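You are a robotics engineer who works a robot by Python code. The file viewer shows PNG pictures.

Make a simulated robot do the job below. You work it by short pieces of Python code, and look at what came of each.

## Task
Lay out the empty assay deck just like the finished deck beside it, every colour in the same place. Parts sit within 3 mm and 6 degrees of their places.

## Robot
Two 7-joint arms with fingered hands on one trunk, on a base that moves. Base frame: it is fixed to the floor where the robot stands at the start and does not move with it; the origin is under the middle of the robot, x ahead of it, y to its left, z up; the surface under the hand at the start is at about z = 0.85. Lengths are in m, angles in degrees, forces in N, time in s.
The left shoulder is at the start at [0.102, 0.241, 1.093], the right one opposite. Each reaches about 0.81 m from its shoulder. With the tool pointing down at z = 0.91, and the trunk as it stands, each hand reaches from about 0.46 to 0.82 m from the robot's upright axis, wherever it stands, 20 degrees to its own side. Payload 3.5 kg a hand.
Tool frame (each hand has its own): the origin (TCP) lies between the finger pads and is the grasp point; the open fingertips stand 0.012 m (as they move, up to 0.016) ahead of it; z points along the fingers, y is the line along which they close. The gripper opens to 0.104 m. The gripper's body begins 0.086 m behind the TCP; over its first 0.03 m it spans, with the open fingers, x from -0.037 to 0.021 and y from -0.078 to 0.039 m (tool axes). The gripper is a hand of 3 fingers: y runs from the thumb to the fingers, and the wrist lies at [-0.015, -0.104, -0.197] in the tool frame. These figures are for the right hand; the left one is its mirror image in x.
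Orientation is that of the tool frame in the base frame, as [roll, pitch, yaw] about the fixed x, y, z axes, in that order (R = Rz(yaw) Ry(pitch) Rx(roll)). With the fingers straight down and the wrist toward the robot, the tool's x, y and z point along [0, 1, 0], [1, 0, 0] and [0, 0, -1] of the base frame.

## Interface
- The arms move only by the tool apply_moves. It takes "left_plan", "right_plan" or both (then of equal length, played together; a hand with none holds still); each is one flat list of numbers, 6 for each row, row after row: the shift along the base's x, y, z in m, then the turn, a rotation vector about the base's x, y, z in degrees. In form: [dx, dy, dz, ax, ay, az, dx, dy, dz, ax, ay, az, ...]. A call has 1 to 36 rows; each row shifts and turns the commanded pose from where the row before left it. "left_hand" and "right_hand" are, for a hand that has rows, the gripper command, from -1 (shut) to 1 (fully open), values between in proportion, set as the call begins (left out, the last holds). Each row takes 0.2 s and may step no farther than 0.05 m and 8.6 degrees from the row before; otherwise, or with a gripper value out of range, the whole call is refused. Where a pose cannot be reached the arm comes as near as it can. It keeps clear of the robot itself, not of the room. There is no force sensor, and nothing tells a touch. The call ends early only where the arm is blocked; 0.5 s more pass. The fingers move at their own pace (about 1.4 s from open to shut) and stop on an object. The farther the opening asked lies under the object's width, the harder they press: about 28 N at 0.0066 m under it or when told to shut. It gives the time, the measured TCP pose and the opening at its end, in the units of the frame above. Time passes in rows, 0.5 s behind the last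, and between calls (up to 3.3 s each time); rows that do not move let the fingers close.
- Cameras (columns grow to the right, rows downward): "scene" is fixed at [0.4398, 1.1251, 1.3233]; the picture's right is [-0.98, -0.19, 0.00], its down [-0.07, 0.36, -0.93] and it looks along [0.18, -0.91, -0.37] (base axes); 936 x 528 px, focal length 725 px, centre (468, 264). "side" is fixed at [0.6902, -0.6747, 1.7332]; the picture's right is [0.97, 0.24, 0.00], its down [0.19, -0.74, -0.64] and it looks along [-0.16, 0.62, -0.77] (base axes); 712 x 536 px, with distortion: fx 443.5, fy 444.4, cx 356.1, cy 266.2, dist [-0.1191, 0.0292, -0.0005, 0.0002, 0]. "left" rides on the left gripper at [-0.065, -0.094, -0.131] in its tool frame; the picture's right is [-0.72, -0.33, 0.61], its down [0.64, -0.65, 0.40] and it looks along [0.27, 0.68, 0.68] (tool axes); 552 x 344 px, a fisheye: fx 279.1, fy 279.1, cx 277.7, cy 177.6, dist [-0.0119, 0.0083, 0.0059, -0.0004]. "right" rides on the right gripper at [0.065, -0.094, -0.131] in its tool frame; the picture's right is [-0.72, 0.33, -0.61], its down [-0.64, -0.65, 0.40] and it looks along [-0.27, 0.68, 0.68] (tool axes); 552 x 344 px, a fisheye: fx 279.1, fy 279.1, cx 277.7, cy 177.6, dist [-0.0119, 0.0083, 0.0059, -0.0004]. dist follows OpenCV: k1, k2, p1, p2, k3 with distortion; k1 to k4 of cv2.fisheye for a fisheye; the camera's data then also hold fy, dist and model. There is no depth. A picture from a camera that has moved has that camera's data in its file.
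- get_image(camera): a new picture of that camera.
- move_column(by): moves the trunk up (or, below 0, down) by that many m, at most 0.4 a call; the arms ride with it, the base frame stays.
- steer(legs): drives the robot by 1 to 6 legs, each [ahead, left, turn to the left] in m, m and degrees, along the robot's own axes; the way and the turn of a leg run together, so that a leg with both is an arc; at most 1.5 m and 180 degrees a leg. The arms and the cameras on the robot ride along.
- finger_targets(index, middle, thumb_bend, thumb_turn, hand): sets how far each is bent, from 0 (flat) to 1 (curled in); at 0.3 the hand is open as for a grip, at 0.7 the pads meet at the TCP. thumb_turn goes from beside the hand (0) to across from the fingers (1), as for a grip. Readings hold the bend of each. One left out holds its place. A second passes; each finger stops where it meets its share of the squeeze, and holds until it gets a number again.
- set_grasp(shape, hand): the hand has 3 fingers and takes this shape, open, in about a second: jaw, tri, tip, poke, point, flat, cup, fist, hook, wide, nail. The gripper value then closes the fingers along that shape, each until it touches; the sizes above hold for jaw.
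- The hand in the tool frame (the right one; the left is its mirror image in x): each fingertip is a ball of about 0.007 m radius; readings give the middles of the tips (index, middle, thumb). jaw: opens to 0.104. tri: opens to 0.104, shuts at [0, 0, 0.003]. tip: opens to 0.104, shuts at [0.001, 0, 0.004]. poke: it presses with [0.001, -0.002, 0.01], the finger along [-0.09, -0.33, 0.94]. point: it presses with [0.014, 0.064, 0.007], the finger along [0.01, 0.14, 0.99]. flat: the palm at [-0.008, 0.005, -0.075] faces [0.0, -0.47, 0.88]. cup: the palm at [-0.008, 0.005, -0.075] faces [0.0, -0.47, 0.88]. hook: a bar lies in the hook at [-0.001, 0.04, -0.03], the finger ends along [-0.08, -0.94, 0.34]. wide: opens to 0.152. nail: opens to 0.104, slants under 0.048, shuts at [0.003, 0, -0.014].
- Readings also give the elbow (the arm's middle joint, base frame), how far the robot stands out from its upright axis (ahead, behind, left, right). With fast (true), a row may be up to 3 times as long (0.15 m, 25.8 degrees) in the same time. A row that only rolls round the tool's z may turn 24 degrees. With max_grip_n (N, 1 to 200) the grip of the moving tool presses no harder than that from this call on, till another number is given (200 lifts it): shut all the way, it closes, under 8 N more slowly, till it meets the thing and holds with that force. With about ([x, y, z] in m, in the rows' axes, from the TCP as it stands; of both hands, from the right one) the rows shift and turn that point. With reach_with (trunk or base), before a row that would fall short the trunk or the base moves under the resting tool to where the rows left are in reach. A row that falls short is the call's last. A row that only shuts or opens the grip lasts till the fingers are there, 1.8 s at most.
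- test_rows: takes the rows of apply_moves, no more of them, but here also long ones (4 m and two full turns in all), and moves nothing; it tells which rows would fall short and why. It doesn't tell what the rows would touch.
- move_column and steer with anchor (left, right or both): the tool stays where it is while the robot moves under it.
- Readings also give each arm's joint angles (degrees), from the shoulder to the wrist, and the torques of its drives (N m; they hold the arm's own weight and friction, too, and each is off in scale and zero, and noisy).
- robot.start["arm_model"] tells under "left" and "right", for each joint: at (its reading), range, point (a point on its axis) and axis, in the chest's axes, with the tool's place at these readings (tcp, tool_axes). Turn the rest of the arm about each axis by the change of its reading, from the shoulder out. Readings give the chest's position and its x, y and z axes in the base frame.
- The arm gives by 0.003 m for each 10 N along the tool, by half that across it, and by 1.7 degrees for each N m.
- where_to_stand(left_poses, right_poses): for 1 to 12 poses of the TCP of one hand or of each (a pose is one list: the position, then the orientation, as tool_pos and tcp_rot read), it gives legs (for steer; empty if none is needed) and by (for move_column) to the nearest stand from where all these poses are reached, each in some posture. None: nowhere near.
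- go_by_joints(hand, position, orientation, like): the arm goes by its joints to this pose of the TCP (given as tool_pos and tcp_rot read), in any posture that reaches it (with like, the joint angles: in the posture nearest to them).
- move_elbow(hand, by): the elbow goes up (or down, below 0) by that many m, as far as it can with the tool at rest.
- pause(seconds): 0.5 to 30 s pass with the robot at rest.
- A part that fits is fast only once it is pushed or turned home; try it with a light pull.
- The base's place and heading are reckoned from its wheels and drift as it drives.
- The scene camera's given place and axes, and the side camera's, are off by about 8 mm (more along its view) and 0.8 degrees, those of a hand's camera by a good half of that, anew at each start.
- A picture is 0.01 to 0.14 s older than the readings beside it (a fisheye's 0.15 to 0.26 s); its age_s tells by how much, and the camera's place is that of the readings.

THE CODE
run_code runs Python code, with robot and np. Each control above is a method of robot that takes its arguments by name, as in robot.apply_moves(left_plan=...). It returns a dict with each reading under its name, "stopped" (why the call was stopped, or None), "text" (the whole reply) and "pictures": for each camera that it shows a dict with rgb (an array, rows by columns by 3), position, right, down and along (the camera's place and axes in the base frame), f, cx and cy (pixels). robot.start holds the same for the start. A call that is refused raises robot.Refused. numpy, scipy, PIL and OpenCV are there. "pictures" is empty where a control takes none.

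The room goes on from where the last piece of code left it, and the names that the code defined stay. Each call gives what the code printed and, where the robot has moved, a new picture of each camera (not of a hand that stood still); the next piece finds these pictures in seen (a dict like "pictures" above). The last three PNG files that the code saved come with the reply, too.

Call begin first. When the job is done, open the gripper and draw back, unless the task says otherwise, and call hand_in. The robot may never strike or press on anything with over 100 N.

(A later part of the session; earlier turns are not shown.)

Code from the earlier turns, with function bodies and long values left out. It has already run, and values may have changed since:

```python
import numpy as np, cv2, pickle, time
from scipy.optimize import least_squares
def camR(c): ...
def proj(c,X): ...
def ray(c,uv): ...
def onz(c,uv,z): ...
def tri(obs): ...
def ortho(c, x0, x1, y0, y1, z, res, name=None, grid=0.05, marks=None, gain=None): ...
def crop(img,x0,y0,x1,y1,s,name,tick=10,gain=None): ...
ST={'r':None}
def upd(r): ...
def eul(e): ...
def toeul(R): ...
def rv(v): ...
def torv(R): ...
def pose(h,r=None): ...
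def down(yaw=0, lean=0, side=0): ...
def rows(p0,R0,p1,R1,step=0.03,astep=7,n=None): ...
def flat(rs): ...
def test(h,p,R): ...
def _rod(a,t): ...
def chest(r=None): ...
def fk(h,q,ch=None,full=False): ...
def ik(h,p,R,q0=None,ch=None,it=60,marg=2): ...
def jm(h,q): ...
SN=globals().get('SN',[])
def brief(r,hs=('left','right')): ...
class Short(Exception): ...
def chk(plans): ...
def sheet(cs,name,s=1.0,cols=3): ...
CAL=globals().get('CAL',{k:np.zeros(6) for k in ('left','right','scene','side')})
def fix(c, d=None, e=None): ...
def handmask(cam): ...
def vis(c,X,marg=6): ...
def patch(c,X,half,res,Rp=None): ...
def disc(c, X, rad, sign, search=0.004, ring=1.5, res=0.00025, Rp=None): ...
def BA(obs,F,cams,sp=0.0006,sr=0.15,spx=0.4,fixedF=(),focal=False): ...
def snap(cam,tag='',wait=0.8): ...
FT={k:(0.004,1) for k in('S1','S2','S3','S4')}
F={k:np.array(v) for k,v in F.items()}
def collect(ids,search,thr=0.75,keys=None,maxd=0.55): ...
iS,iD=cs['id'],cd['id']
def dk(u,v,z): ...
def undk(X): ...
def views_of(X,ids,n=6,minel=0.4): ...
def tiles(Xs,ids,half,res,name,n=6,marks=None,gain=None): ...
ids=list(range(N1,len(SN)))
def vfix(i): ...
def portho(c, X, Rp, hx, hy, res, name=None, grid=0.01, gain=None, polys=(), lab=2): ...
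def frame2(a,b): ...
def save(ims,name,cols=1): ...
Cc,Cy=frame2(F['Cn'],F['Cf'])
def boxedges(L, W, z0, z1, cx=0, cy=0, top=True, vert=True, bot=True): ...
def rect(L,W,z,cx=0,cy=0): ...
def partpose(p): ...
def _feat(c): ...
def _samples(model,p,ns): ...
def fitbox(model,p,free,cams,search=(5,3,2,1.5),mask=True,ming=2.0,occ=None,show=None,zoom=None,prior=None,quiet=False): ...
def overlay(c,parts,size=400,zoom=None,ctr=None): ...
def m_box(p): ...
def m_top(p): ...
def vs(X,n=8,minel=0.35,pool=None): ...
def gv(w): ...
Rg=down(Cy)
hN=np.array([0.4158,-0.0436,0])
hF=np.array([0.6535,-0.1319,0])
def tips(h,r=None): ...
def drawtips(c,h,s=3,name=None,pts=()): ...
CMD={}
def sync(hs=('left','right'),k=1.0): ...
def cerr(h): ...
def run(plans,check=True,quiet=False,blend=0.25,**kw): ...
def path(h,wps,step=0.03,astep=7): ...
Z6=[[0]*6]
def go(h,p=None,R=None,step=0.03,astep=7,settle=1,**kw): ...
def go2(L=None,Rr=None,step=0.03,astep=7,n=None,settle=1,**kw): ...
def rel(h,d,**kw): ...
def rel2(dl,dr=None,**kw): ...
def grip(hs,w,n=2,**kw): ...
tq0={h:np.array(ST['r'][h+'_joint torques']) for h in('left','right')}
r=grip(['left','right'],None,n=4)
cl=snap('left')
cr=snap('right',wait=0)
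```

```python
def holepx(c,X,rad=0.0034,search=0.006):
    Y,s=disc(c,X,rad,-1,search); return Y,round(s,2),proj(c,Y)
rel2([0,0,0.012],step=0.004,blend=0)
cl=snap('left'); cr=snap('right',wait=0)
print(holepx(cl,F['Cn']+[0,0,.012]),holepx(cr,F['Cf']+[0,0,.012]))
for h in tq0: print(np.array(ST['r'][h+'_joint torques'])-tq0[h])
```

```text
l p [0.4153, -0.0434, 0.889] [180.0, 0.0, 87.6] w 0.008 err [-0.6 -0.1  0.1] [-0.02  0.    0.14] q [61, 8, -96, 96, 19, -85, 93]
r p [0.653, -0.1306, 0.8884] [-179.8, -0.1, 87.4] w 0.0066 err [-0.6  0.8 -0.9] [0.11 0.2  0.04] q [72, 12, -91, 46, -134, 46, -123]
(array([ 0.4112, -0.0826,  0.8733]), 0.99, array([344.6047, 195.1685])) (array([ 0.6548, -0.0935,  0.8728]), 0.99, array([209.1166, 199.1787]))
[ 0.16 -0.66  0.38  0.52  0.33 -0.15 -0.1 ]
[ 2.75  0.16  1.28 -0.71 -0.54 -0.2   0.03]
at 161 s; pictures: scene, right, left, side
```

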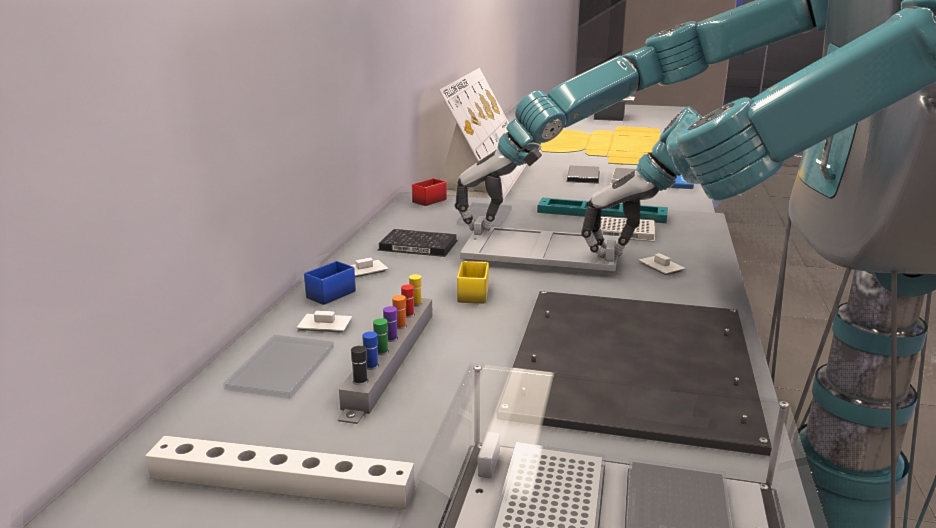

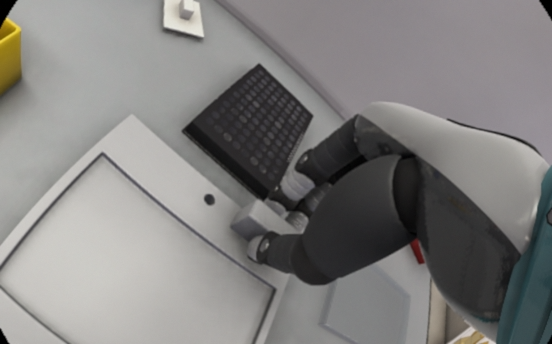

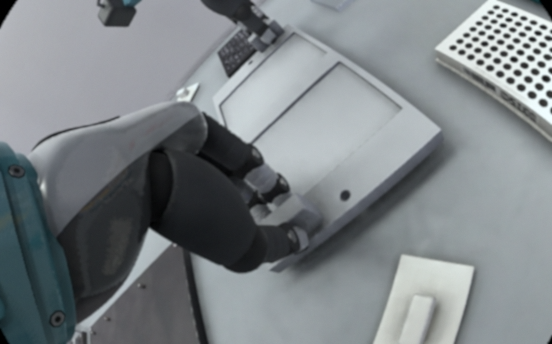

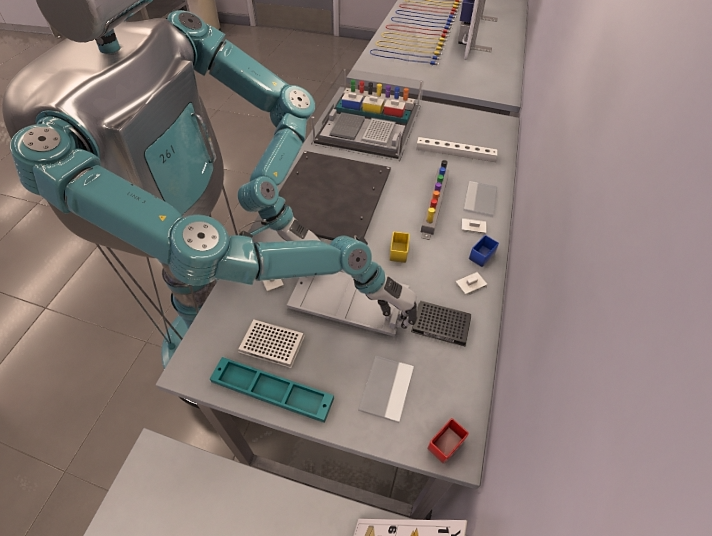

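```python
rel2([0,0,0.06],step=0.01,blend=0)
rel2([-0.03,0.05,0],step=0.012,blend=0)
def steer(legs,**kw):
    b0=np.array(ST['r']['robot x, y, heading']); r=upd(robot.steer(legs=legs,**kw)); 
    if r.get('stopped'): print('STOPPED',r['stopped'])
    r=upd(robot.pause(seconds=0.8)); sync(); print('base',b0,'->',r['robot x, y, heading'],'stands out',r['stands out']); return r
r=steer([[-0.126,0.22,0]]); brief(r)
```

```text
l p [0.4159, -0.0436, 0.9494] [180.0, -0.1, 87.7] w 0.0073 err [-0.  -0.3  0.5] [ 0.07 -0.    0.24] q [66, 8, -92, 104, 25, -92, 92]
r p [0.6537, -0.1305, 0.9499] [-179.9, -0.1, 87.4] w 0.0062 err [0.1 0.9 0.6] [0.1  0.1  0.04] q [77, 17, -90, 58, -132, 54, -122]
l p [0.3857, 0.0062, 0.9488] [180.0, -0.1, 87.7] w 0.0072 err [-0.2 -0.5 -0.1] [ 0.07 -0.    0.24] q [64, 18, -93, 117, 23, -96, 94]
r p [0.6238, -0.0799, 0.9479] [-179.8, 0.0, 87.4] w 0.0061 err [ 0.2  1.5 -1.4] [0.01 0.2  0.04] q [77, 14, -91, 65, -137, 60, -112]
base [ 0.0009  0.0024 -0.1   ] -> [-0.1244, 0.2128, -0.5] stands out [0.674, 0.24, 0.359, 0.354]
t=167 | l p=[0.2595, 0.2186, 0.9492] e=[179.9, 0.0, 87.4] w=0.0072 q=[64, 18, -93, 117, 23, -96, 94] | r p=[0.4978, 0.1317, 0.9485] e=[-179.9, 0.1, 87.1] w=0.0061 q=[77, 14, -91, 65, -137, 60, -112]
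at 167 s; pictures: scene, right, left, side
```

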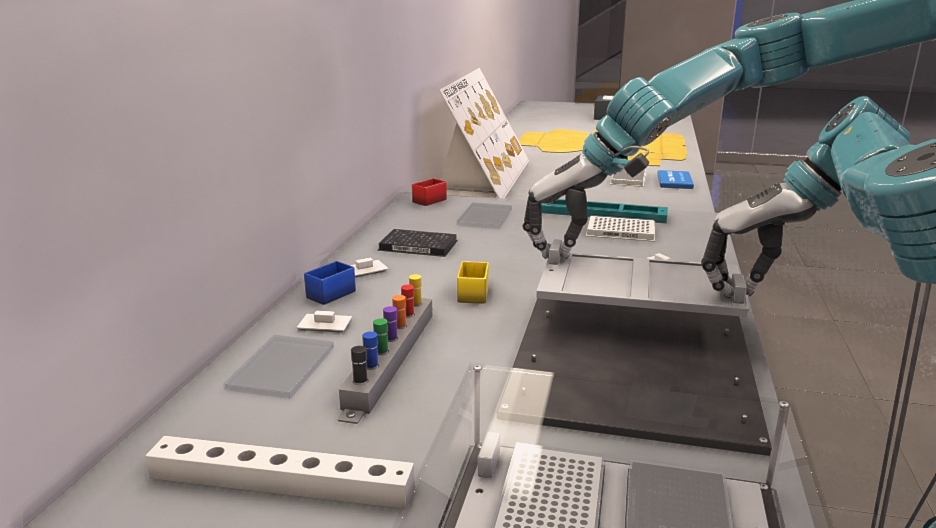

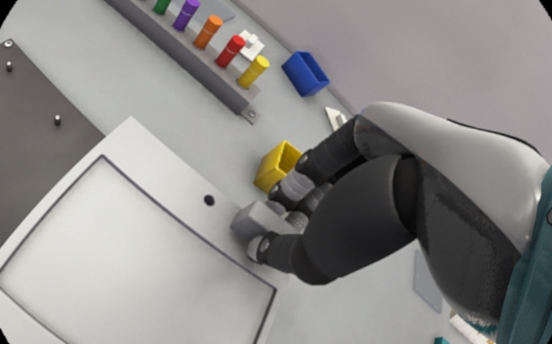

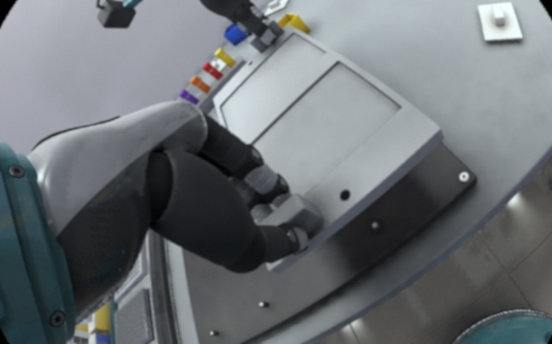

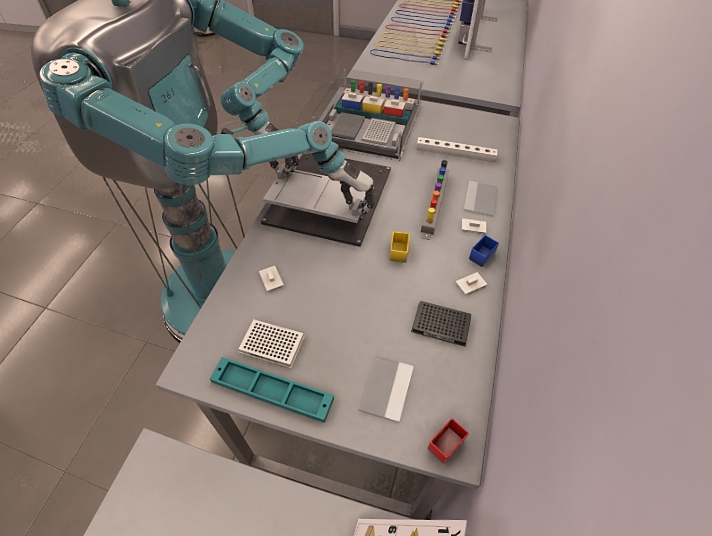

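```python
TW=np.zeros(3)   # world = Rz(TW[2]) odom + TW[:2]
def TWm(T=None):
    T=TW if T is None else T; return rv([0,0,T[2]]),np.array([T[0],T[1],0])
def pose(h,r=None,T=None):
    r=r or ST['r']; A,b=TWm(T); return A@np.array(r[h+'_tool_pos'],float)+b,A@eul(r[h+'_tcp_rot'])
def chest(r=None):
    r=r or ST['r']; A,b=TWm(); return A@np.array(r['chest position'])+b,A@np.array(r['chest axes']).T
def flat(rs):
    A,_=TWm(); return [float(v) for r in rs for v in np.r_[A.T@np.array(r[:3],float),A.T@np.array(r[3:],float)]]
def fix(c,d=None,e=None,T=None):
    d=CAL[c['cam']] if d is None else d
    extra={k:c[k] for k in('mask',) if k in c}
    if 'raw' in c: c=c['raw']
    R=camR(c).T; o=np.asarray(c['position'])+R@d[:3]; R=R@rv(d[3:6])
    if c['cam'] in('left','right'):
        A,b=TWm(c.get('TW',np.zeros(3)) if T is None else T); o=A@o+b; R=A@R
    if e is not None: o=o+e[:3]; R=rv(e[3:])@R
    n=dict(c); n.update(position=o,right=R[:,0],down=R[:,1],along=R[:,2],raw=c,**extra); return n
def snap(cam,tag='',wait=0.7):
    if wait: upd(robot.pause(seconds=wait))
    r=robot.get_image(camera=cam); upd(r)
    c=dict(r['pictures'][cam]); c['cam']=cam; c['tag']=tag; c['TW']=TW.copy()
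    c['st']={k:v for k,v in ST['r'].items() if k not in('pictures','text','arm_model')}
    c['id']=len(SN); SN.append(c); return fix(c)
def setTW(T):
    global TW
    A0,b0=TWm(); TW=np.array(T,float); A1,b1=TWm()
    for h,(p,R) in CMD.items(): CMD[h]=(A1@A0.T@(p-b0)+b1,A1@A0.T@R)
def marks(c,keys,search,thr=0.8,minel=0.33,usemask=True,maxd=0.6):
    out=[]
    for k in keys:
        X=F[k]; d=X-c['position']; L=np.linalg.norm(d)
        if -d[2]/L<minel or L>maxd: continue
        if usemask:
            if not vis(c,X): continue
        else:
            uv=proj(c,X)
            if not(6<uv[0]<546 and 6<uv[1]<338 and np.hypot(*(uv-[277.7,177.6]))<295 and d@c['along']>0): continue
        Y,s=disc(c,X,FT[k][0],FT[k][1],search,ring=1.6 if FT[k][0]<0.006 else 1.4,res=0.0004)
        if s>thr: out.append((k,proj(c,Y),Y-X,s))
    return out
def localize(cs,keys,search=0.012,thr=0.78,apply=True,sT=(0.02,0.02,1.0),verbose=True):
    T=TW.copy(); base=np.array(ST['r']['robot x, y, heading']); Es=[None]*len(cs)
    for sr in(search,0.003):
        M=[marks(fix(c,e=e,T=T),keys,sr,thr) for c,e in zip(cs,Es)]
        if sum(map(len,M))==0: print('no marks'); return cs
        def res(x):
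            r=[]
            for i,(c,m) in enumerate(zip(cs,M)):
                e=x[3+6*i:9+6*i]
                if m: r.append(((proj(fix(c,e=e,T=x[:3]),np.array([F[q[0]] for q in m]))-np.array([q[1] for q in m]))/0.3).ravel())
                r.append(e/([0.0005]*3+[0.1]*3))
            r.append((x[:3]-TW)/sT); return np.concatenate(r)
        s=least_squares(res,np.r_[T,np.zeros(6*len(cs))],x_scale=[1e-3,1e-3,.1]+([1e-3]*3+[.1]*3)*len(cs),loss='soft_l1',f_scale=2)
        T=s.x[:3]; Es=[s.x[3+6*i:9+6*i] for i in range(len(cs))]
    out=[fix(c,e=e,T=T) for c,e in zip(cs,Es)]
    if verbose:
        print('TW',T)
        for c,m,e in zip(out,M,Es): print(' ',c['id'],' '.join('%s:%.1f'%(q[0],np.linalg.norm(proj(c,F[q[0]])-q[1])) for q in m),'e',np.round(e[:3]*1000,1),np.round(e[3:],2))
    if apply:
        setTW(T)
        for c in cs: c['raw']['TW']=T.copy()
    return out
def refine(c,keys,**kw): return localize([c],keys,search=0.004,apply=False,sT=(1e-5,1e-5,1e-4),**kw)[0]
DK=[k for k in F if k[0] in 'SP']
cl=snap('left'); cr=snap('right',wait=0)
cl,cr=localize([cl,cr],DK)
print(pose('left')[0],pose('right')[0])
dz=0.072
print(holepx(cl,pose('left')[0]+[-0.004,-0.039,-0.0155]),holepx(cr,pose('right')[0]+[0.001,0.037,-0.0165]))
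print(F['P0n'],F['P0f'])
```

```text
TW [-0.0004  0.0035  0.1997]
  74 S4:0.5 P0n:1.0 P2n:0.3 e [ 0.2 -0.2  0.9] [ 0.06 -0.07 -0.05]
  75 P1f:0.1 e [-0.2  0.2  0. ] [0.02 0.02 0.02]
[0.2585 0.223  0.9492] [0.4971 0.1368 0.9486]
(array([0.2554, 0.1842, 0.9337]), 0.99, array([344.5175, 195.0107])) (array([0.4975, 0.1726, 0.9321]), 0.99, array([208.9066, 199.9969]))
[0.2574 0.1875 0.8695] [0.4994 0.1773 0.8695]
at 168 s; pictures: scene, side
```

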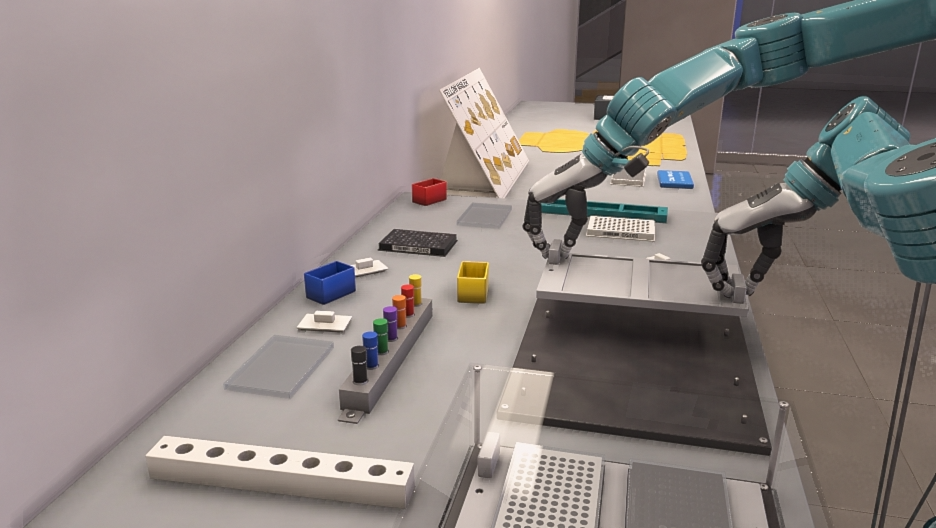

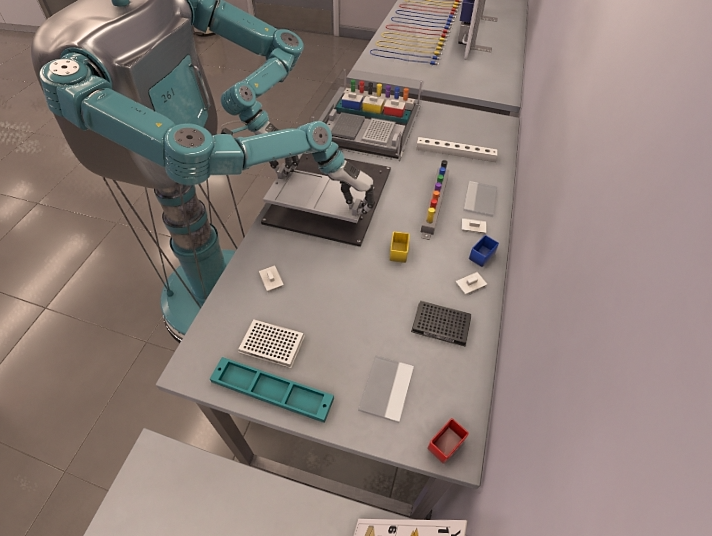

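```python
rel2([0.002,0.0033,-0.046],[0.002,0.0047,-0.0455],step=0.008,blend=0)
cl=snap('left'); cr=snap('right',wait=0); cs=snap('scene',wait=0); cd=snap('side',wait=0)
cl,cr=localize([cl,cr],DK,search=0.005,apply=False,sT=(0.0007,0.0007,0.1))
zc=0.887
for c in(cl,cr,cs,cd):
    for k in('P0n','P0f'):
        X=np.r_[F[k][:2],zc]; Y,s=disc(c,X,0.0034,-1,0.005)
        if s>0.6: print(c['cam'],k,np.round((Y-X)*1000,2),round(s,2),proj(c,Y),'dir',ray(c,proj(c,Y)))
crop(cs,520,260,780,360,6,'a.png');
```

```text
l p [0.2611, 0.2225, 0.9035] [179.9, -0.1, 87.4] w 0.0067 err [-0.4  0.6  0.3] [ 0.1 -0.  -0. ] q [60, 18, -96, 112, 17, -90, 94]
r p [0.4987, 0.1356, 0.9029] [-179.9, 0.1, 87.1] w 0.0062 err [-1.1 -0.8 -0.1] [0. 0. 0.] q [73, 10, -93, 57, -140, 54, -112]
TW [-0.0007  0.0037  0.1628]
  76 S4:0.1 P1n:0.0 P2n:0.3 e [-0.5  0.3  0.3] [0.14 0.03 0.02]
  77 P1f:0.1 e [ 0.3 -0.2  0. ] [-0.02 -0.04 -0.04]
left P0n [-0.2  -0.15  0.  ] 0.99 [344.5454 195.1708] dir [ 0.5554  0.1142 -0.8237]
left P0f [-1.55  1.06  0.  ] 0.92 [248.9216  62.9957] dir [ 0.921   0.029  -0.3886]
right P0f [-0.69  0.57  0.  ] 0.99 [208.3796 199.7646] dir [ 0.5235 -0.1587 -0.8371]
scene P0f [-0.31  2.14  0.  ] 0.97 [547.6583 300.4921] dir [ 0.0625 -0.9068 -0.4169]
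side P0n [-0.51  0.81  0.  ] 0.96 [279.3471 194.6721] dir [-0.3387  0.6744 -0.656 ]
side P0f [-0.55 -0.13  0.  ] 0.75 [361.1004 212.1452] dir [-0.1593  0.7032 -0.6929]
at 170 s; pictures: scene, right, left, side, a.png
```

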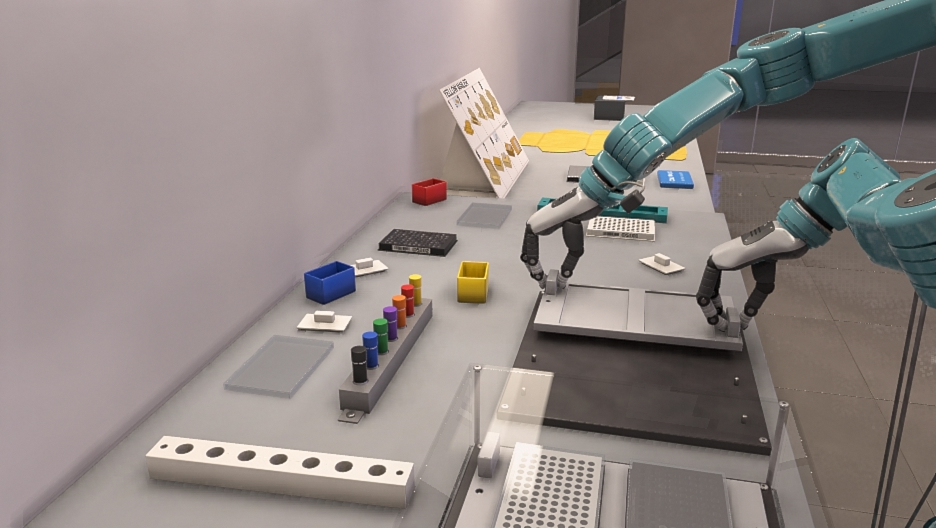

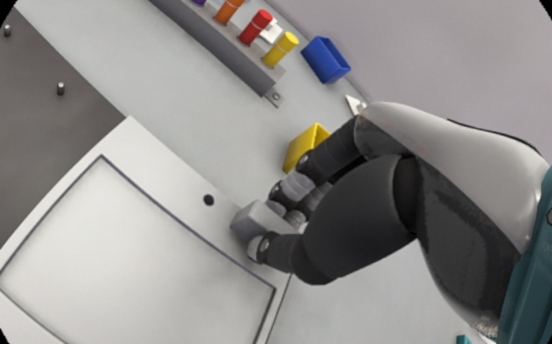

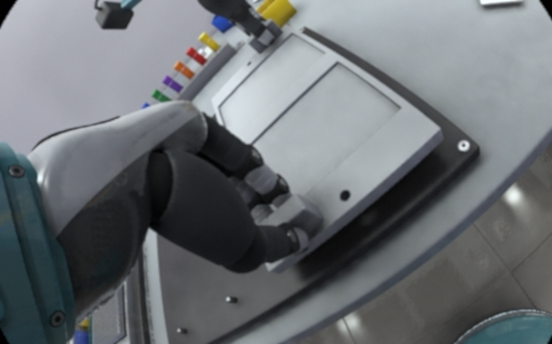

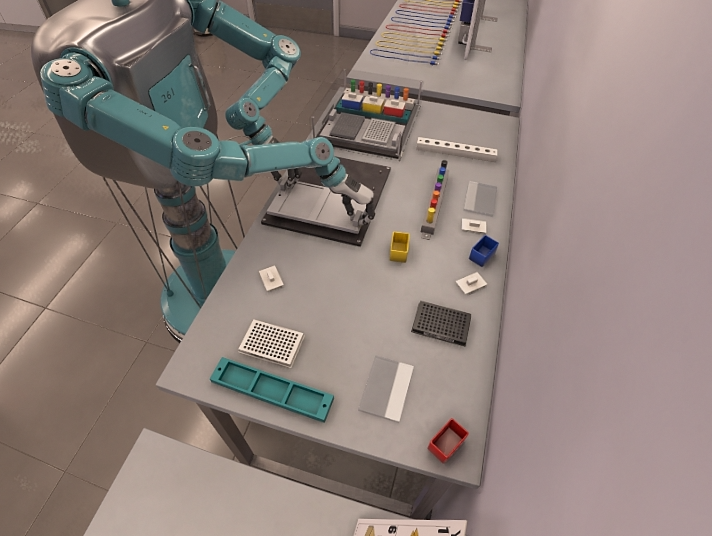

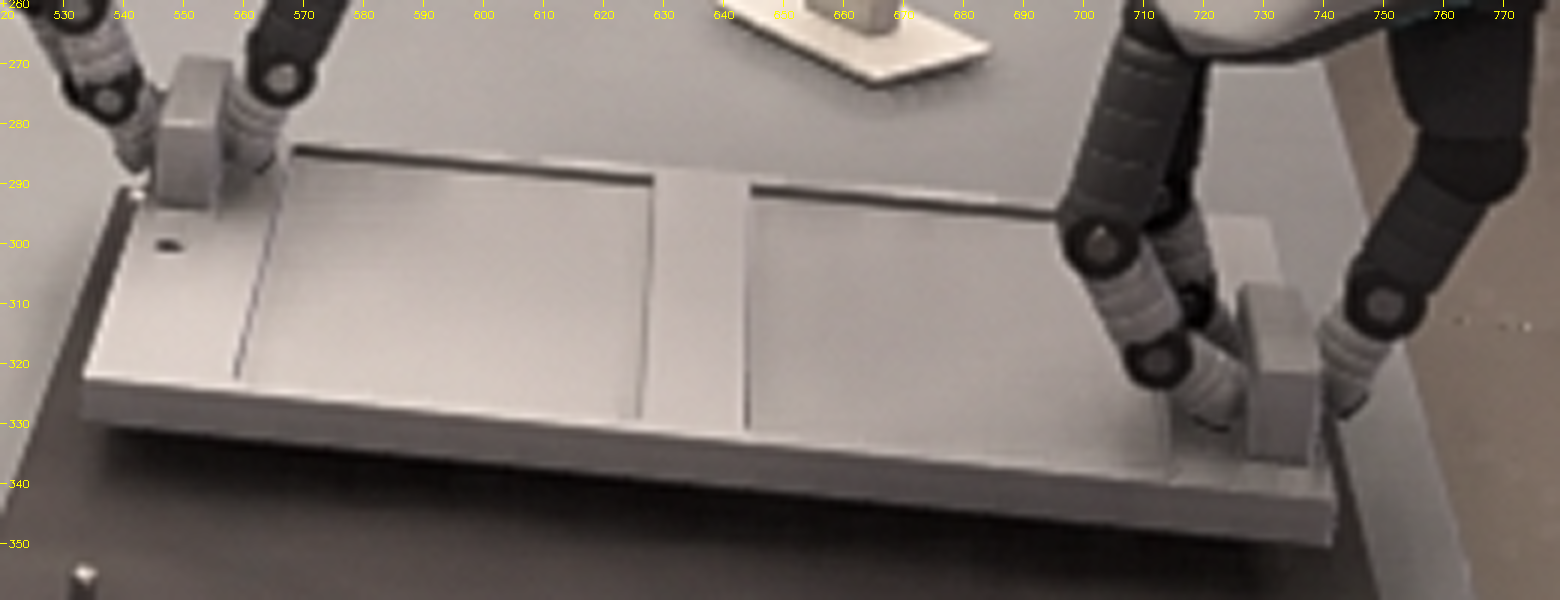

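```python
def holes(zc,row='P0',cams=('left','right','scene','side'),keys=DK,verbose=True):
    C=[snap(k,wait=0.7 if i==0 else 0) for i,k in enumerate(cams)]
    hc=[c for c in C if c['cam'] in('left','right')]
    hc=localize(hc,keys,search=0.004,apply=False,sT=(0.0005,0.0005,0.07),verbose=False)
    C=hc+[c for c in C if c['cam'] not in('left','right')]
    for k in(row+'n',row+'f'):
        O=[]
        for c in C:
            X=np.r_[F[k][:2],zc]
            uv=proj(c,X); H,W=c['rgb'].shape[:2]
            if not(4<uv[0]<W-4 and 4<uv[1]<H-4): continue
            Y,s=disc(c,X,0.0034,-1,0.006)
            if s>0.8: O.append((c,proj(c,Y))); print(' ',c['cam'],k,np.round((Y-X)*1000,2)[:2],round(s,2),np.round(proj(c,Y),1))
        if len(O)>1:
            s=least_squares(lambda X:np.concatenate([proj(c,X)-u for c,u in O]),np.r_[F[k][:2],zc],x_scale=1e-3); print(k,'3D off',np.round((s.x-np.r_[F[k][:2],zc])*1000,2),'z',round(s.x[2],4))
    return C
rel2([0.0003,0,-0.002],[0.0003,-0.0006,-0.0015],blend=0)
rel2([0,0,-0.008],step=0.002,blend=0)
C=holes(0.877)
```

```text
l p [0.2617, 0.222, 0.9016] [179.8, -0.1, 87.4] w 0.0067 err [-0.1  0.1  0.4] [ 0.1 -0.1 -0. ] q [60, 18, -96, 111, 17, -90, 94]
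r p [0.5001, 0.1364, 0.9007] [-179.9, 0.1, 87.1] w 0.0062 err [-0.   0.6 -0.8] [0. 0. 0.] q [73, 10, -93, 56, -140, 54, -112]
l p [0.2619, 0.2212, 0.8936] [179.8, -0.1, 87.4] w 0.0067 err [ 0.1 -0.7  0.4] [ 0.1 -0.1 -0. ] q [60, 18, -97, 110, 17, -89, 95]
r p [0.4996, 0.135, 0.892] [-179.9, 0.1, 87.1] w 0.0062 err [-0.5 -0.8 -1.5] [0. 0. 0.] q [72, 10, -93, 55, -140, 53, -112]
  left P0n [ 0.36 -0.23] 0.99 [344.5 195.2]
  side P0n [-0.46  1.26] 0.95 [279.8 197.2]
P0n 3D off [-0.2  -0.33  0.87] z 0.8779
  left P0f [-2.68  0.27] 0.91 [249.5  62.8]
  right P0f [-0.18 -0.48] 0.99 [208.2 199.6]
  scene P0f [-0.16  1.52] 0.95 [547.3 306.8]
P0f 3D off [ 0.21 -0.44 -0.83] z 0.8762
at 173 s; pictures: scene, right, left, side
```

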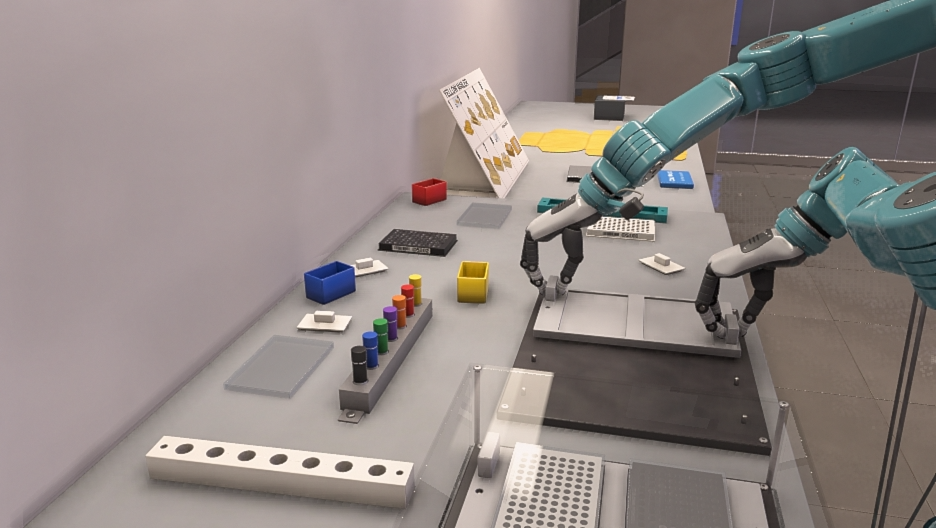

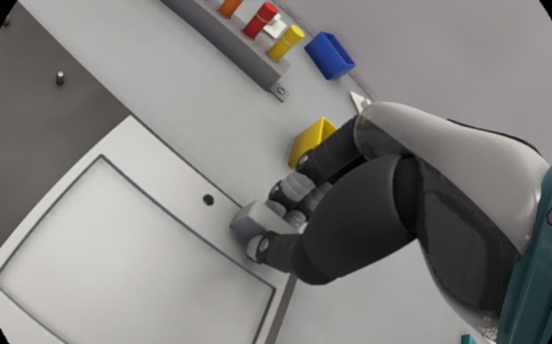

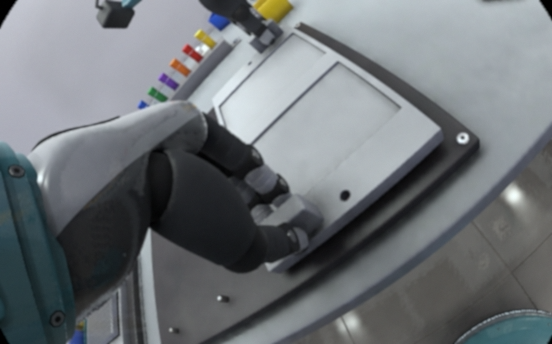

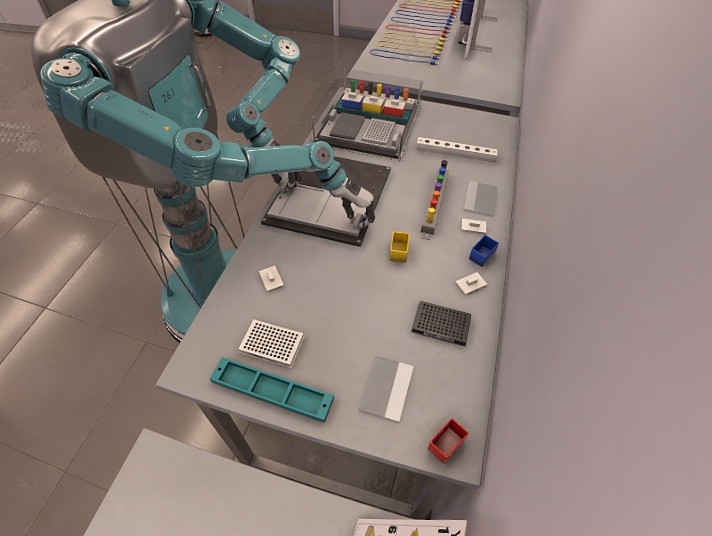

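```python
rel2([0,0,-0.007],[0,0,-0.006],step=0.002,blend=0)
C=holes(0.8725)
for h in tq0: print(ST['r'][h+'_joint torques'])
```

```text
l p [0.2626, 0.2213, 0.888] [179.8, 0.0, 87.3] w 0.0082 err [ 0.8 -0.6  1.8] [-0.  -0.1 -0.1] q [59, 18, -98, 109, 16, -88, 95]
r p [0.4997, 0.1342, 0.8888] [-180.0, 0.0, 87.1] w 0.0061 err [-0.4 -1.6  1.3] [ 0.1 -0.1  0. ] q [72, 9, -93, 54, -140, 52, -112]
  side P0n [-0.21  0.18] 0.93 [280.  198.6]
  left P0f [-0.53  0.14] 0.93 [248.5  62.7]
  right P0f [ 0.79 -0.21] 0.87 [208.8 198.6]
  scene P0f [-0.02  0.16] 0.97 [547.1 309.2]
  side P0f [0.62 0.1 ] 0.85 [361.4 216. ]
P0f 3D off [ 0.58 -0.12  0.01] z 0.8725
[8.45, -1.76, 3.41, 1.8, -0.23, 0.29, -0.03]
[15.95, -0.23, 4.65, 1.73, -0.7, -0.26, 0.36]
at 175 s; pictures: scene, right, left, side
```

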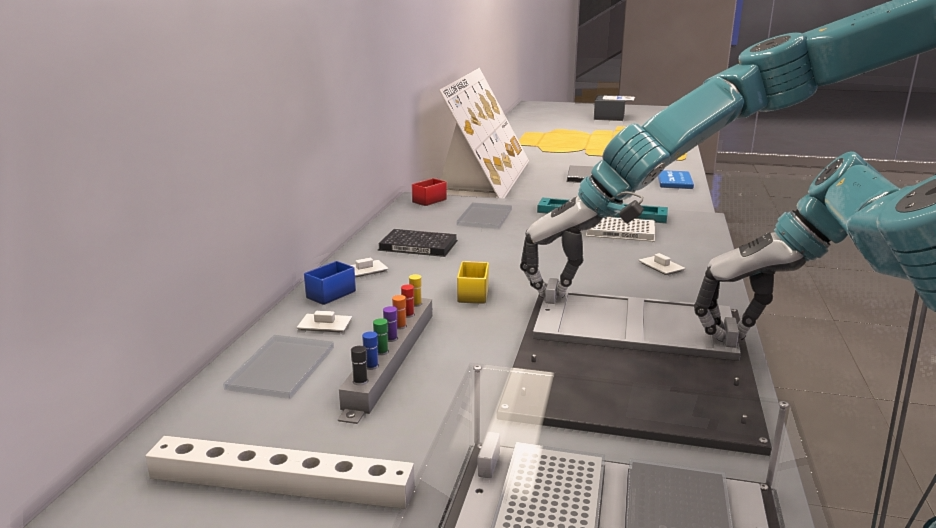

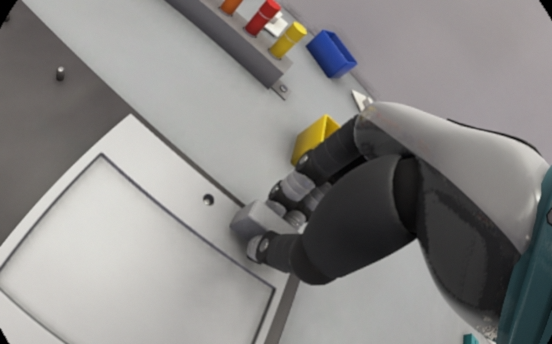

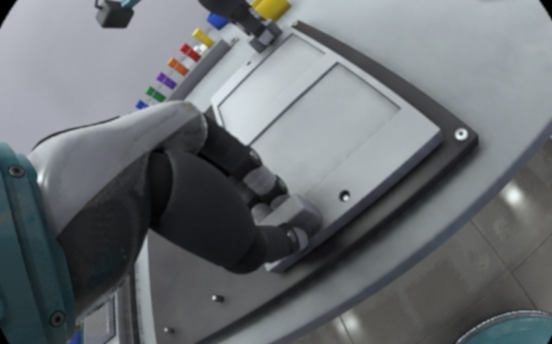

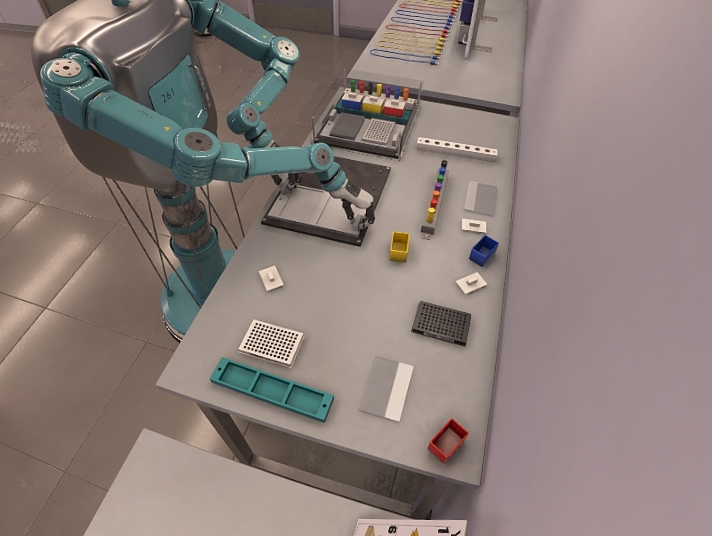

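```python
rel2([0,0,0.001],blend=0)
grip(['left','right'],0.04,n=4)
rel2([0,0,0.09],step=0.015)
cl=snap('left'); cr=snap('right',wait=0)
cl,cr=localize([cl,cr],DK,search=0.005,sT=(0.002,0.002,0.2))
# cover posts and tube stand screws from the earlier views
print(tri([(vfix(iS),(478,368)),(vfix(47),(527,116))]))
print(tri([(vfix(iS),(784,404)),(vfix(iD),(314,118))]))
tiles([[0.684,0.168,0.854],[0.696,0.47,0.854],[0.527,0.49,0.97],[0.253,0.502,0.97]],ids,0.02,0.0002,'a.png',n=7)
```

```text
l p [0.2626, 0.2214, 0.888] [179.9, 0.0, 87.3] w 0.0082 err [ 0.8 -0.5  0.8] [ 0.  -0.  -0.1] q [59, 18, -97, 109, 16, -88, 95]
r p [0.4997, 0.1342, 0.8889] [-179.9, 0.0, 87.1] w 0.0061 err [-0.4 -1.6  0.4] [ 0.1 -0.  -0. ] q [72, 9, -93, 54, -140, 52, -112]
l p [0.2633, 0.221, 0.8875] [-180.0, 0.0, 87.3] w 0.0385 err [ 1.5 -0.9  0.3] [ 0.   0.1 -0.1] q [59, 18, -98, 109, 16, -88, 95]
r p [0.4996, 0.1361, 0.8885] [-179.9, 0.0, 87.1] w 0.0394 err [-0.5  0.3  0. ] [ 0.1 -0.  -0. ] q [72, 9, -93, 54, -140, 52, -112]
l p [0.2611, 0.2224, 0.9769] [-180.0, -0.1, 87.3] w 0.0385 err [-0.7  0.5 -0.3] [ 0.1  0.1 -0.1] q [66, 18, -89, 120, 26, -99, 93]
r p [0.499, 0.1345, 0.9769] [-179.9, -0.1, 87.1] w 0.0395 err [-1.1 -1.3 -1.6] [ 0.2  -0.01 -0.  ] q [80, 15, -91, 67, -135, 63, -113]
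TW [-0.0007  0.003   0.2782]
  88 S4:0.2 P0n:0.2 P2n:0.3 e [ 0.2 -0.1  0.9] [ 0.06 -0.08 -0.03]
  89 S2:0.2 P1f:0.2 P2f:0.0 e [-0.2  0.1 -0.2] [-0.04  0.06  0.03]
(array([0.5433, 0.491 , 0.9513]), [array([-0.3, -0.3]), array([-0. ,  0.3])])
(array([0.2615, 0.4989, 0.9481]), [array([-3.8,  1.2]), array([-0.9, -0.5])])
at 180 s; pictures: scene, right, left, side, a.png
```

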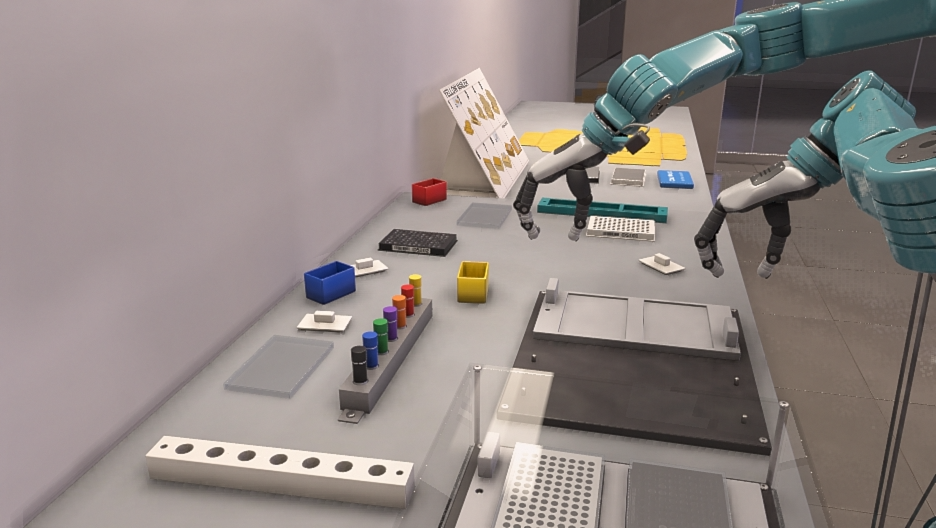

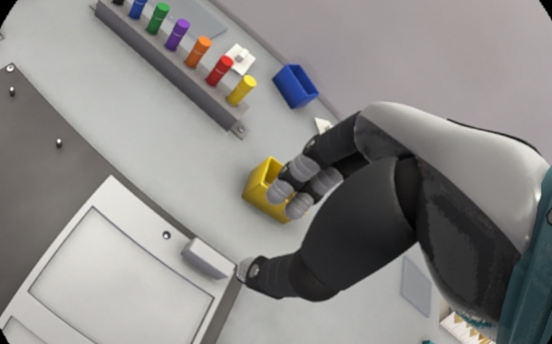

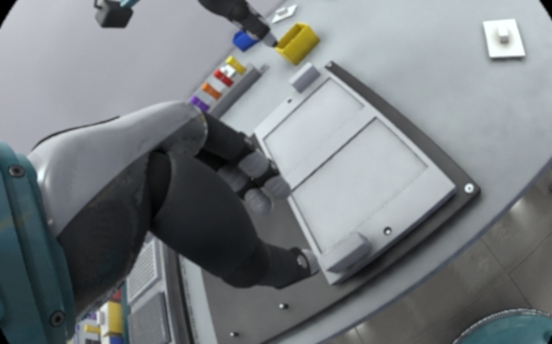

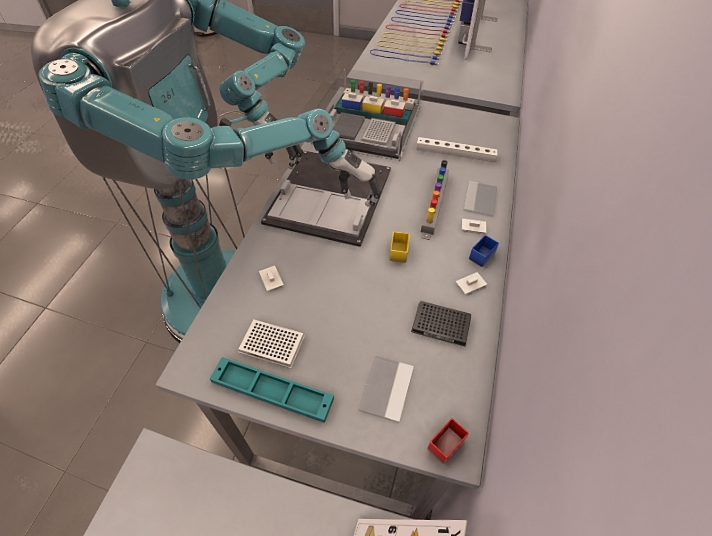

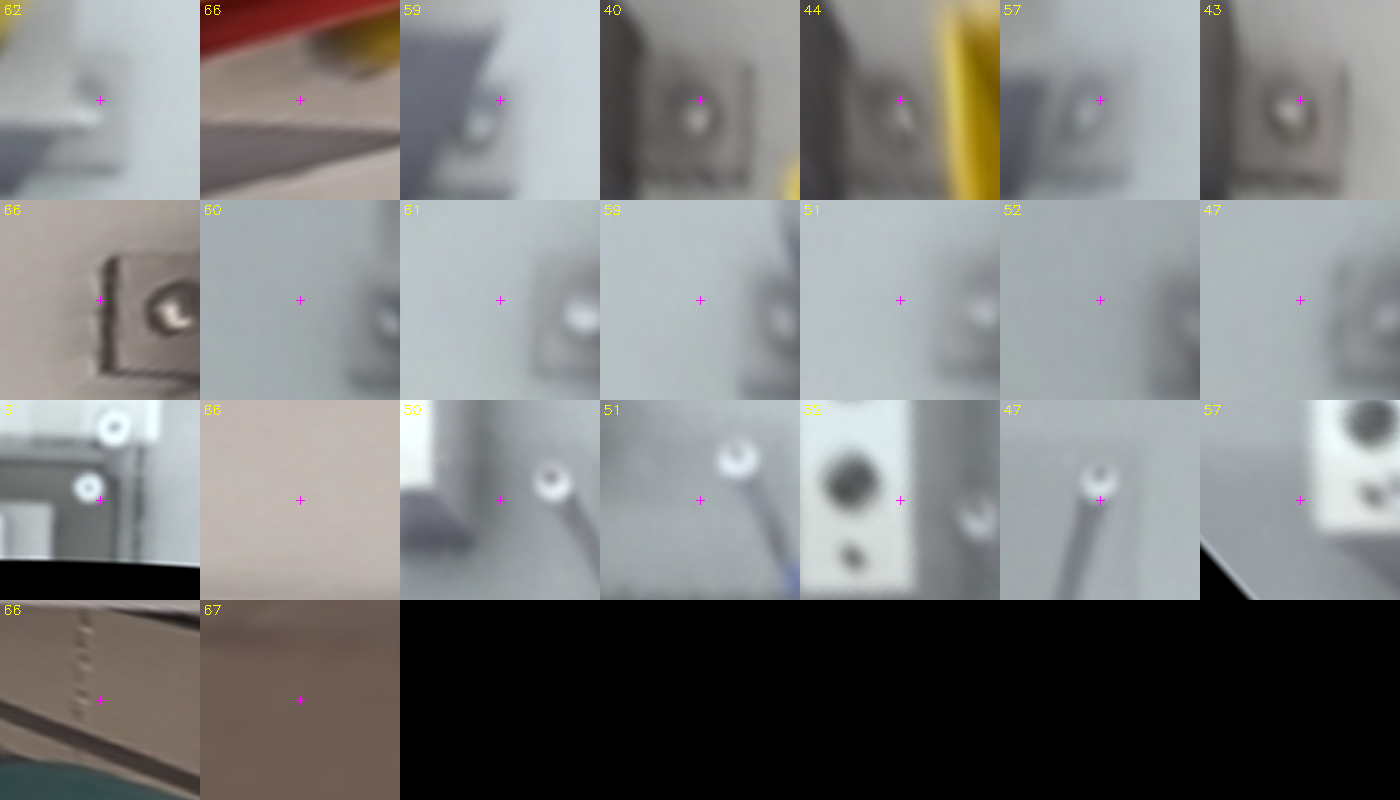

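```python
def basew():
    b=np.array(ST['r']['robot x, y, heading']); A,t=TWm(); return np.r_[(A@[b[0],b[1],0]+t)[:2],b[2]+TW[2]]
def chest_at(b,zc):
    k=(zc-1.098)/(1.2968-1.098); x=0.0823+k*(0.0225-0.0823); pit=13.29+k*(3.82-13.29)
    A=rv([0,0,b[2]]); return np.array([b[0],b[1],0])+A@[x,0,zc],A@rv([0,pit,0])
SEED={'left':[[60,40,-70,100,50,-60,40],[30,30,-30,90,60,-30,-30],[60,60,-70,100,110,-50,-50]],'right':[[60,40,-70,100,-50,60,-40],[30,30,-30,90,-60,30,30],[70,40,-80,100,-130,60,-110]]}
def best(h,p,R,b,zc=1.297):
    out=[]
    for s in SEED[h]:
        q,e=ik(h,np.array(p,float),R,s,chest_at(b,zc),it=40)
        if e<0.002: out.append((round(jm(h,q)),[int(round(v)) for v in q]))
    return sorted(out)[::-1]
print(basew())
for b in([-0.02,-0.05,0],[-0.02,-0.15,0],[-0.02,-0.25,0]): print(b,best('right',[0.4336,-0.3527,0.866],down(85.5),b))
for b in([-0.05,0.30,0],[-0.05,0.40,0],[-0.05,0.5,0]): print(b,best('right',[0.384,0.312,0.877],down(87.6),b))
for b in([-0.02,-0.45,0],[-0.02,-0.35,0]): print(b,best('left',[0.4336,-0.3527,0.866],down(-94.5),b))
for b in([-0.05,0.1,0],[-0.05,0.2,0]): print(b,best('left',[0.384,0.312,0.877],down(-92.4),b))
for h,p,R in(('right',[0.33,0.0,1.0],down(85)),('right',[0.33,0.1,1.0],down(85))):
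    print(chk({h:path(h,[(p,R)])})[1]['text'])
```

```text
[-0.1262  0.2152 -0.2218]
[-0.02, -0.05, 0] [(60, [62, 53, -85, 71, -60, 55, 92]), (55, [54, 52, -71, 71, -69, 60, 95])]
[-0.02, -0.15, 0] [(60, [58, 46, -79, 79, -76, 52, 112]), (54, [67, 46, -93, 79, -66, 45, 109])]
[-0.02, -0.25, 0] [(45, [61, 35, -84, 81, -85, 46, 127]), (40, [75, 33, -107, 81, -67, 34, 122])]
[-0.05, 0.3, 0] [(29, [61, 20, -83, 80, -98, 48, 143]), (15, [90, 11, -132, 80, -42, 17, 122])]
[-0.05, 0.4, 0] [(40, [60, 35, -83, 87, -90, 48, 132]), (36, [79, 33, -111, 87, -69, 32, 127])]
[-0.05, 0.5, 0] [(56, [58, 47, -79, 86, -79, 51, 116]), (53, [68, 48, -94, 86, -70, 44, 113])]
[-0.02, -0.45, 0] [(52, [53, 29, -68, 75, 89, -61, -64]), (52, [53, 29, -69, 75, 90, -60, -64]), (50, [49, 27, -60, 75, 84, -65, -64])]
[-0.02, -0.35, 0] [(38, [56, 15, -72, 68, 84, -58, -56]), (38, [56, 15, -72, 68, 84, -58, -56]), (37, [52, 14, -65, 68, 78, -62, -56])]
[-0.05, 0.1, 0] [(52, [49, 46, -64, 83, 97, -63, -72]), (52, [48, 46, -63, 83, 97, -63, -72]), (47, [43, 43, -53, 83, 91, -68, -72])]
[-0.05, 0.2, 0] [(57, [53, 36, -70, 85, 89, -58, -58]), (56, [52, 35, -69, 85, 88, -59, -58]), (50, [46, 33, -59, 85, 83, -65, -58])]
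right hand would fall short: row 8, 9, 10, 11, 12, 13 (row 8: joint 7 at its end (1 is at the shoulder); short by 0.013 m and 5.0 degrees; another posture of the arm reaches the last pose; with reach_with the robot looks for a place from which the rows are in reach)
right fingertips at the last pose, as now bent (base frame): [[0.328, 0.022, 0.996], [0.344, 0.02, 0.996], [0.328, -0.034, 0.997]]
right hand would fall short: row 9, 10, 11, 12, 13 (row 9: joint 7 at its end (1 is at the shoulder); short by 0.011 m and 6.0 degrees; another posture of the arm reaches the last pose; with reach_with the robot looks for a place from which the rows are in reach)
right fingertips at the last pose, as now bent (base frame): [[0.328, 0.122, 0.996], [0.344, 0.12, 0.996], [0.328, 0.066, 0.997]]
at 180 s; pictures: scene, side
```

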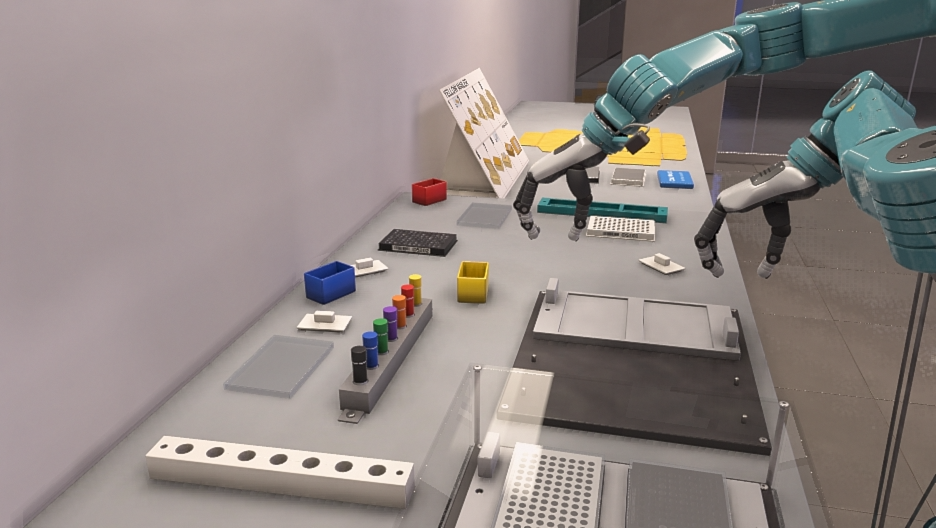

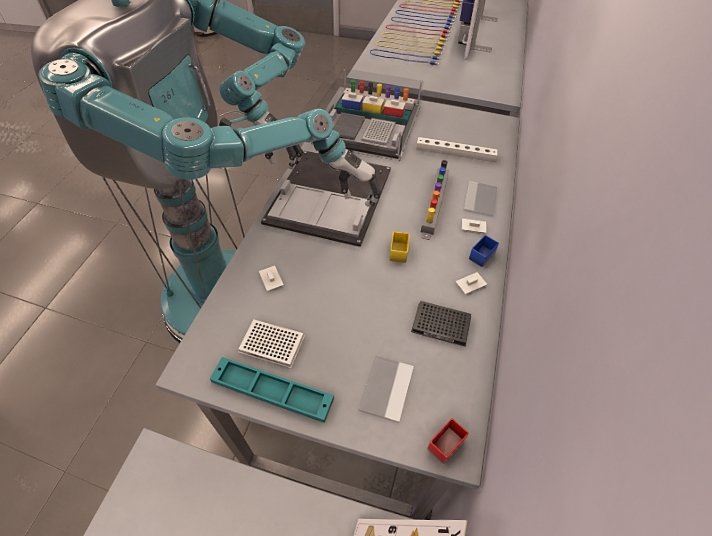

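```python
def b2w(p,R=None,b=None):
    b=basew() if b is None else b; A=rv([0,0,b[2]]); return A@np.array(p,float)+[b[0],b[1],0],(None if R is None else A@R)
def drive(x,y,th=0,turn_first=None):
    b=basew(); legs=[]; d=np.array([x-b[0],y-b[1],0]); dt=th-b[2]
    if abs(dt)<3:
        l=rv([0,0,-b[2]-dt/2])@d; legs=[[l[0],l[1],dt]]
    elif turn_first: l=rv([0,0,-th])@d; legs=[[0,0,dt],[l[0],l[1],0]]
    else: l=rv([0,0,-b[2]])@d; legs=[[l[0],l[1],0],[0,0,dt]]
    legs=[[float(v) for v in g] for g in legs if np.hypot(g[0],g[1])>0.002 or abs(g[2])>0.3]
    return steer(legs)
PARKR=([0.36,-0.36,1.13],down(-10))
rel2([0,0,0.08],quiet=True)
go('right',*b2w(*PARKR))
go('left',*b2w([0.45,0.12,1.06],down(-94.5)),left_hand=gv(0.075))
drive(-0.03,-0.45); print(basew()); brief(ST['r'])
```

```text
r p [0.2331, -0.1505, 1.1302] [-180.0, -0.1, 79.5] w 0.0395 err [ 0.7 -0.2  0.2] [ 0.1  -0.02  0.  ] q [92, 95, -79, 142, -115, 75, -120]
l p [0.3287, 0.3281, 1.0592] [179.8, 0.1, -5.1] w 0.077 err [ 2.  -0.8 -0.8] [-0.19  0.12 -0.1 ] q [79, 42, -77, 95, 106, -68, -48]
base [-0.1244  0.2128 -0.5   ] -> [-0.0288, -0.4441, -0.2] stands out [0.528, 0.24, 0.49, 0.609]
[-0.0274 -0.4413  0.0782]
t=193 | l p=[0.4266, -0.3276, 1.0607] e=[179.9, 0.1, -5.1] w=0.0770 q=[79, 42, -77, 95, 106, -68, -47] | r p=[0.3312, -0.8057, 1.1317] e=[-179.9, 0.0, 79.4] w=0.0395 q=[91, 95, -80, 142, -115, 75, -120]
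at 193 s; pictures: scene, right, left, side
```

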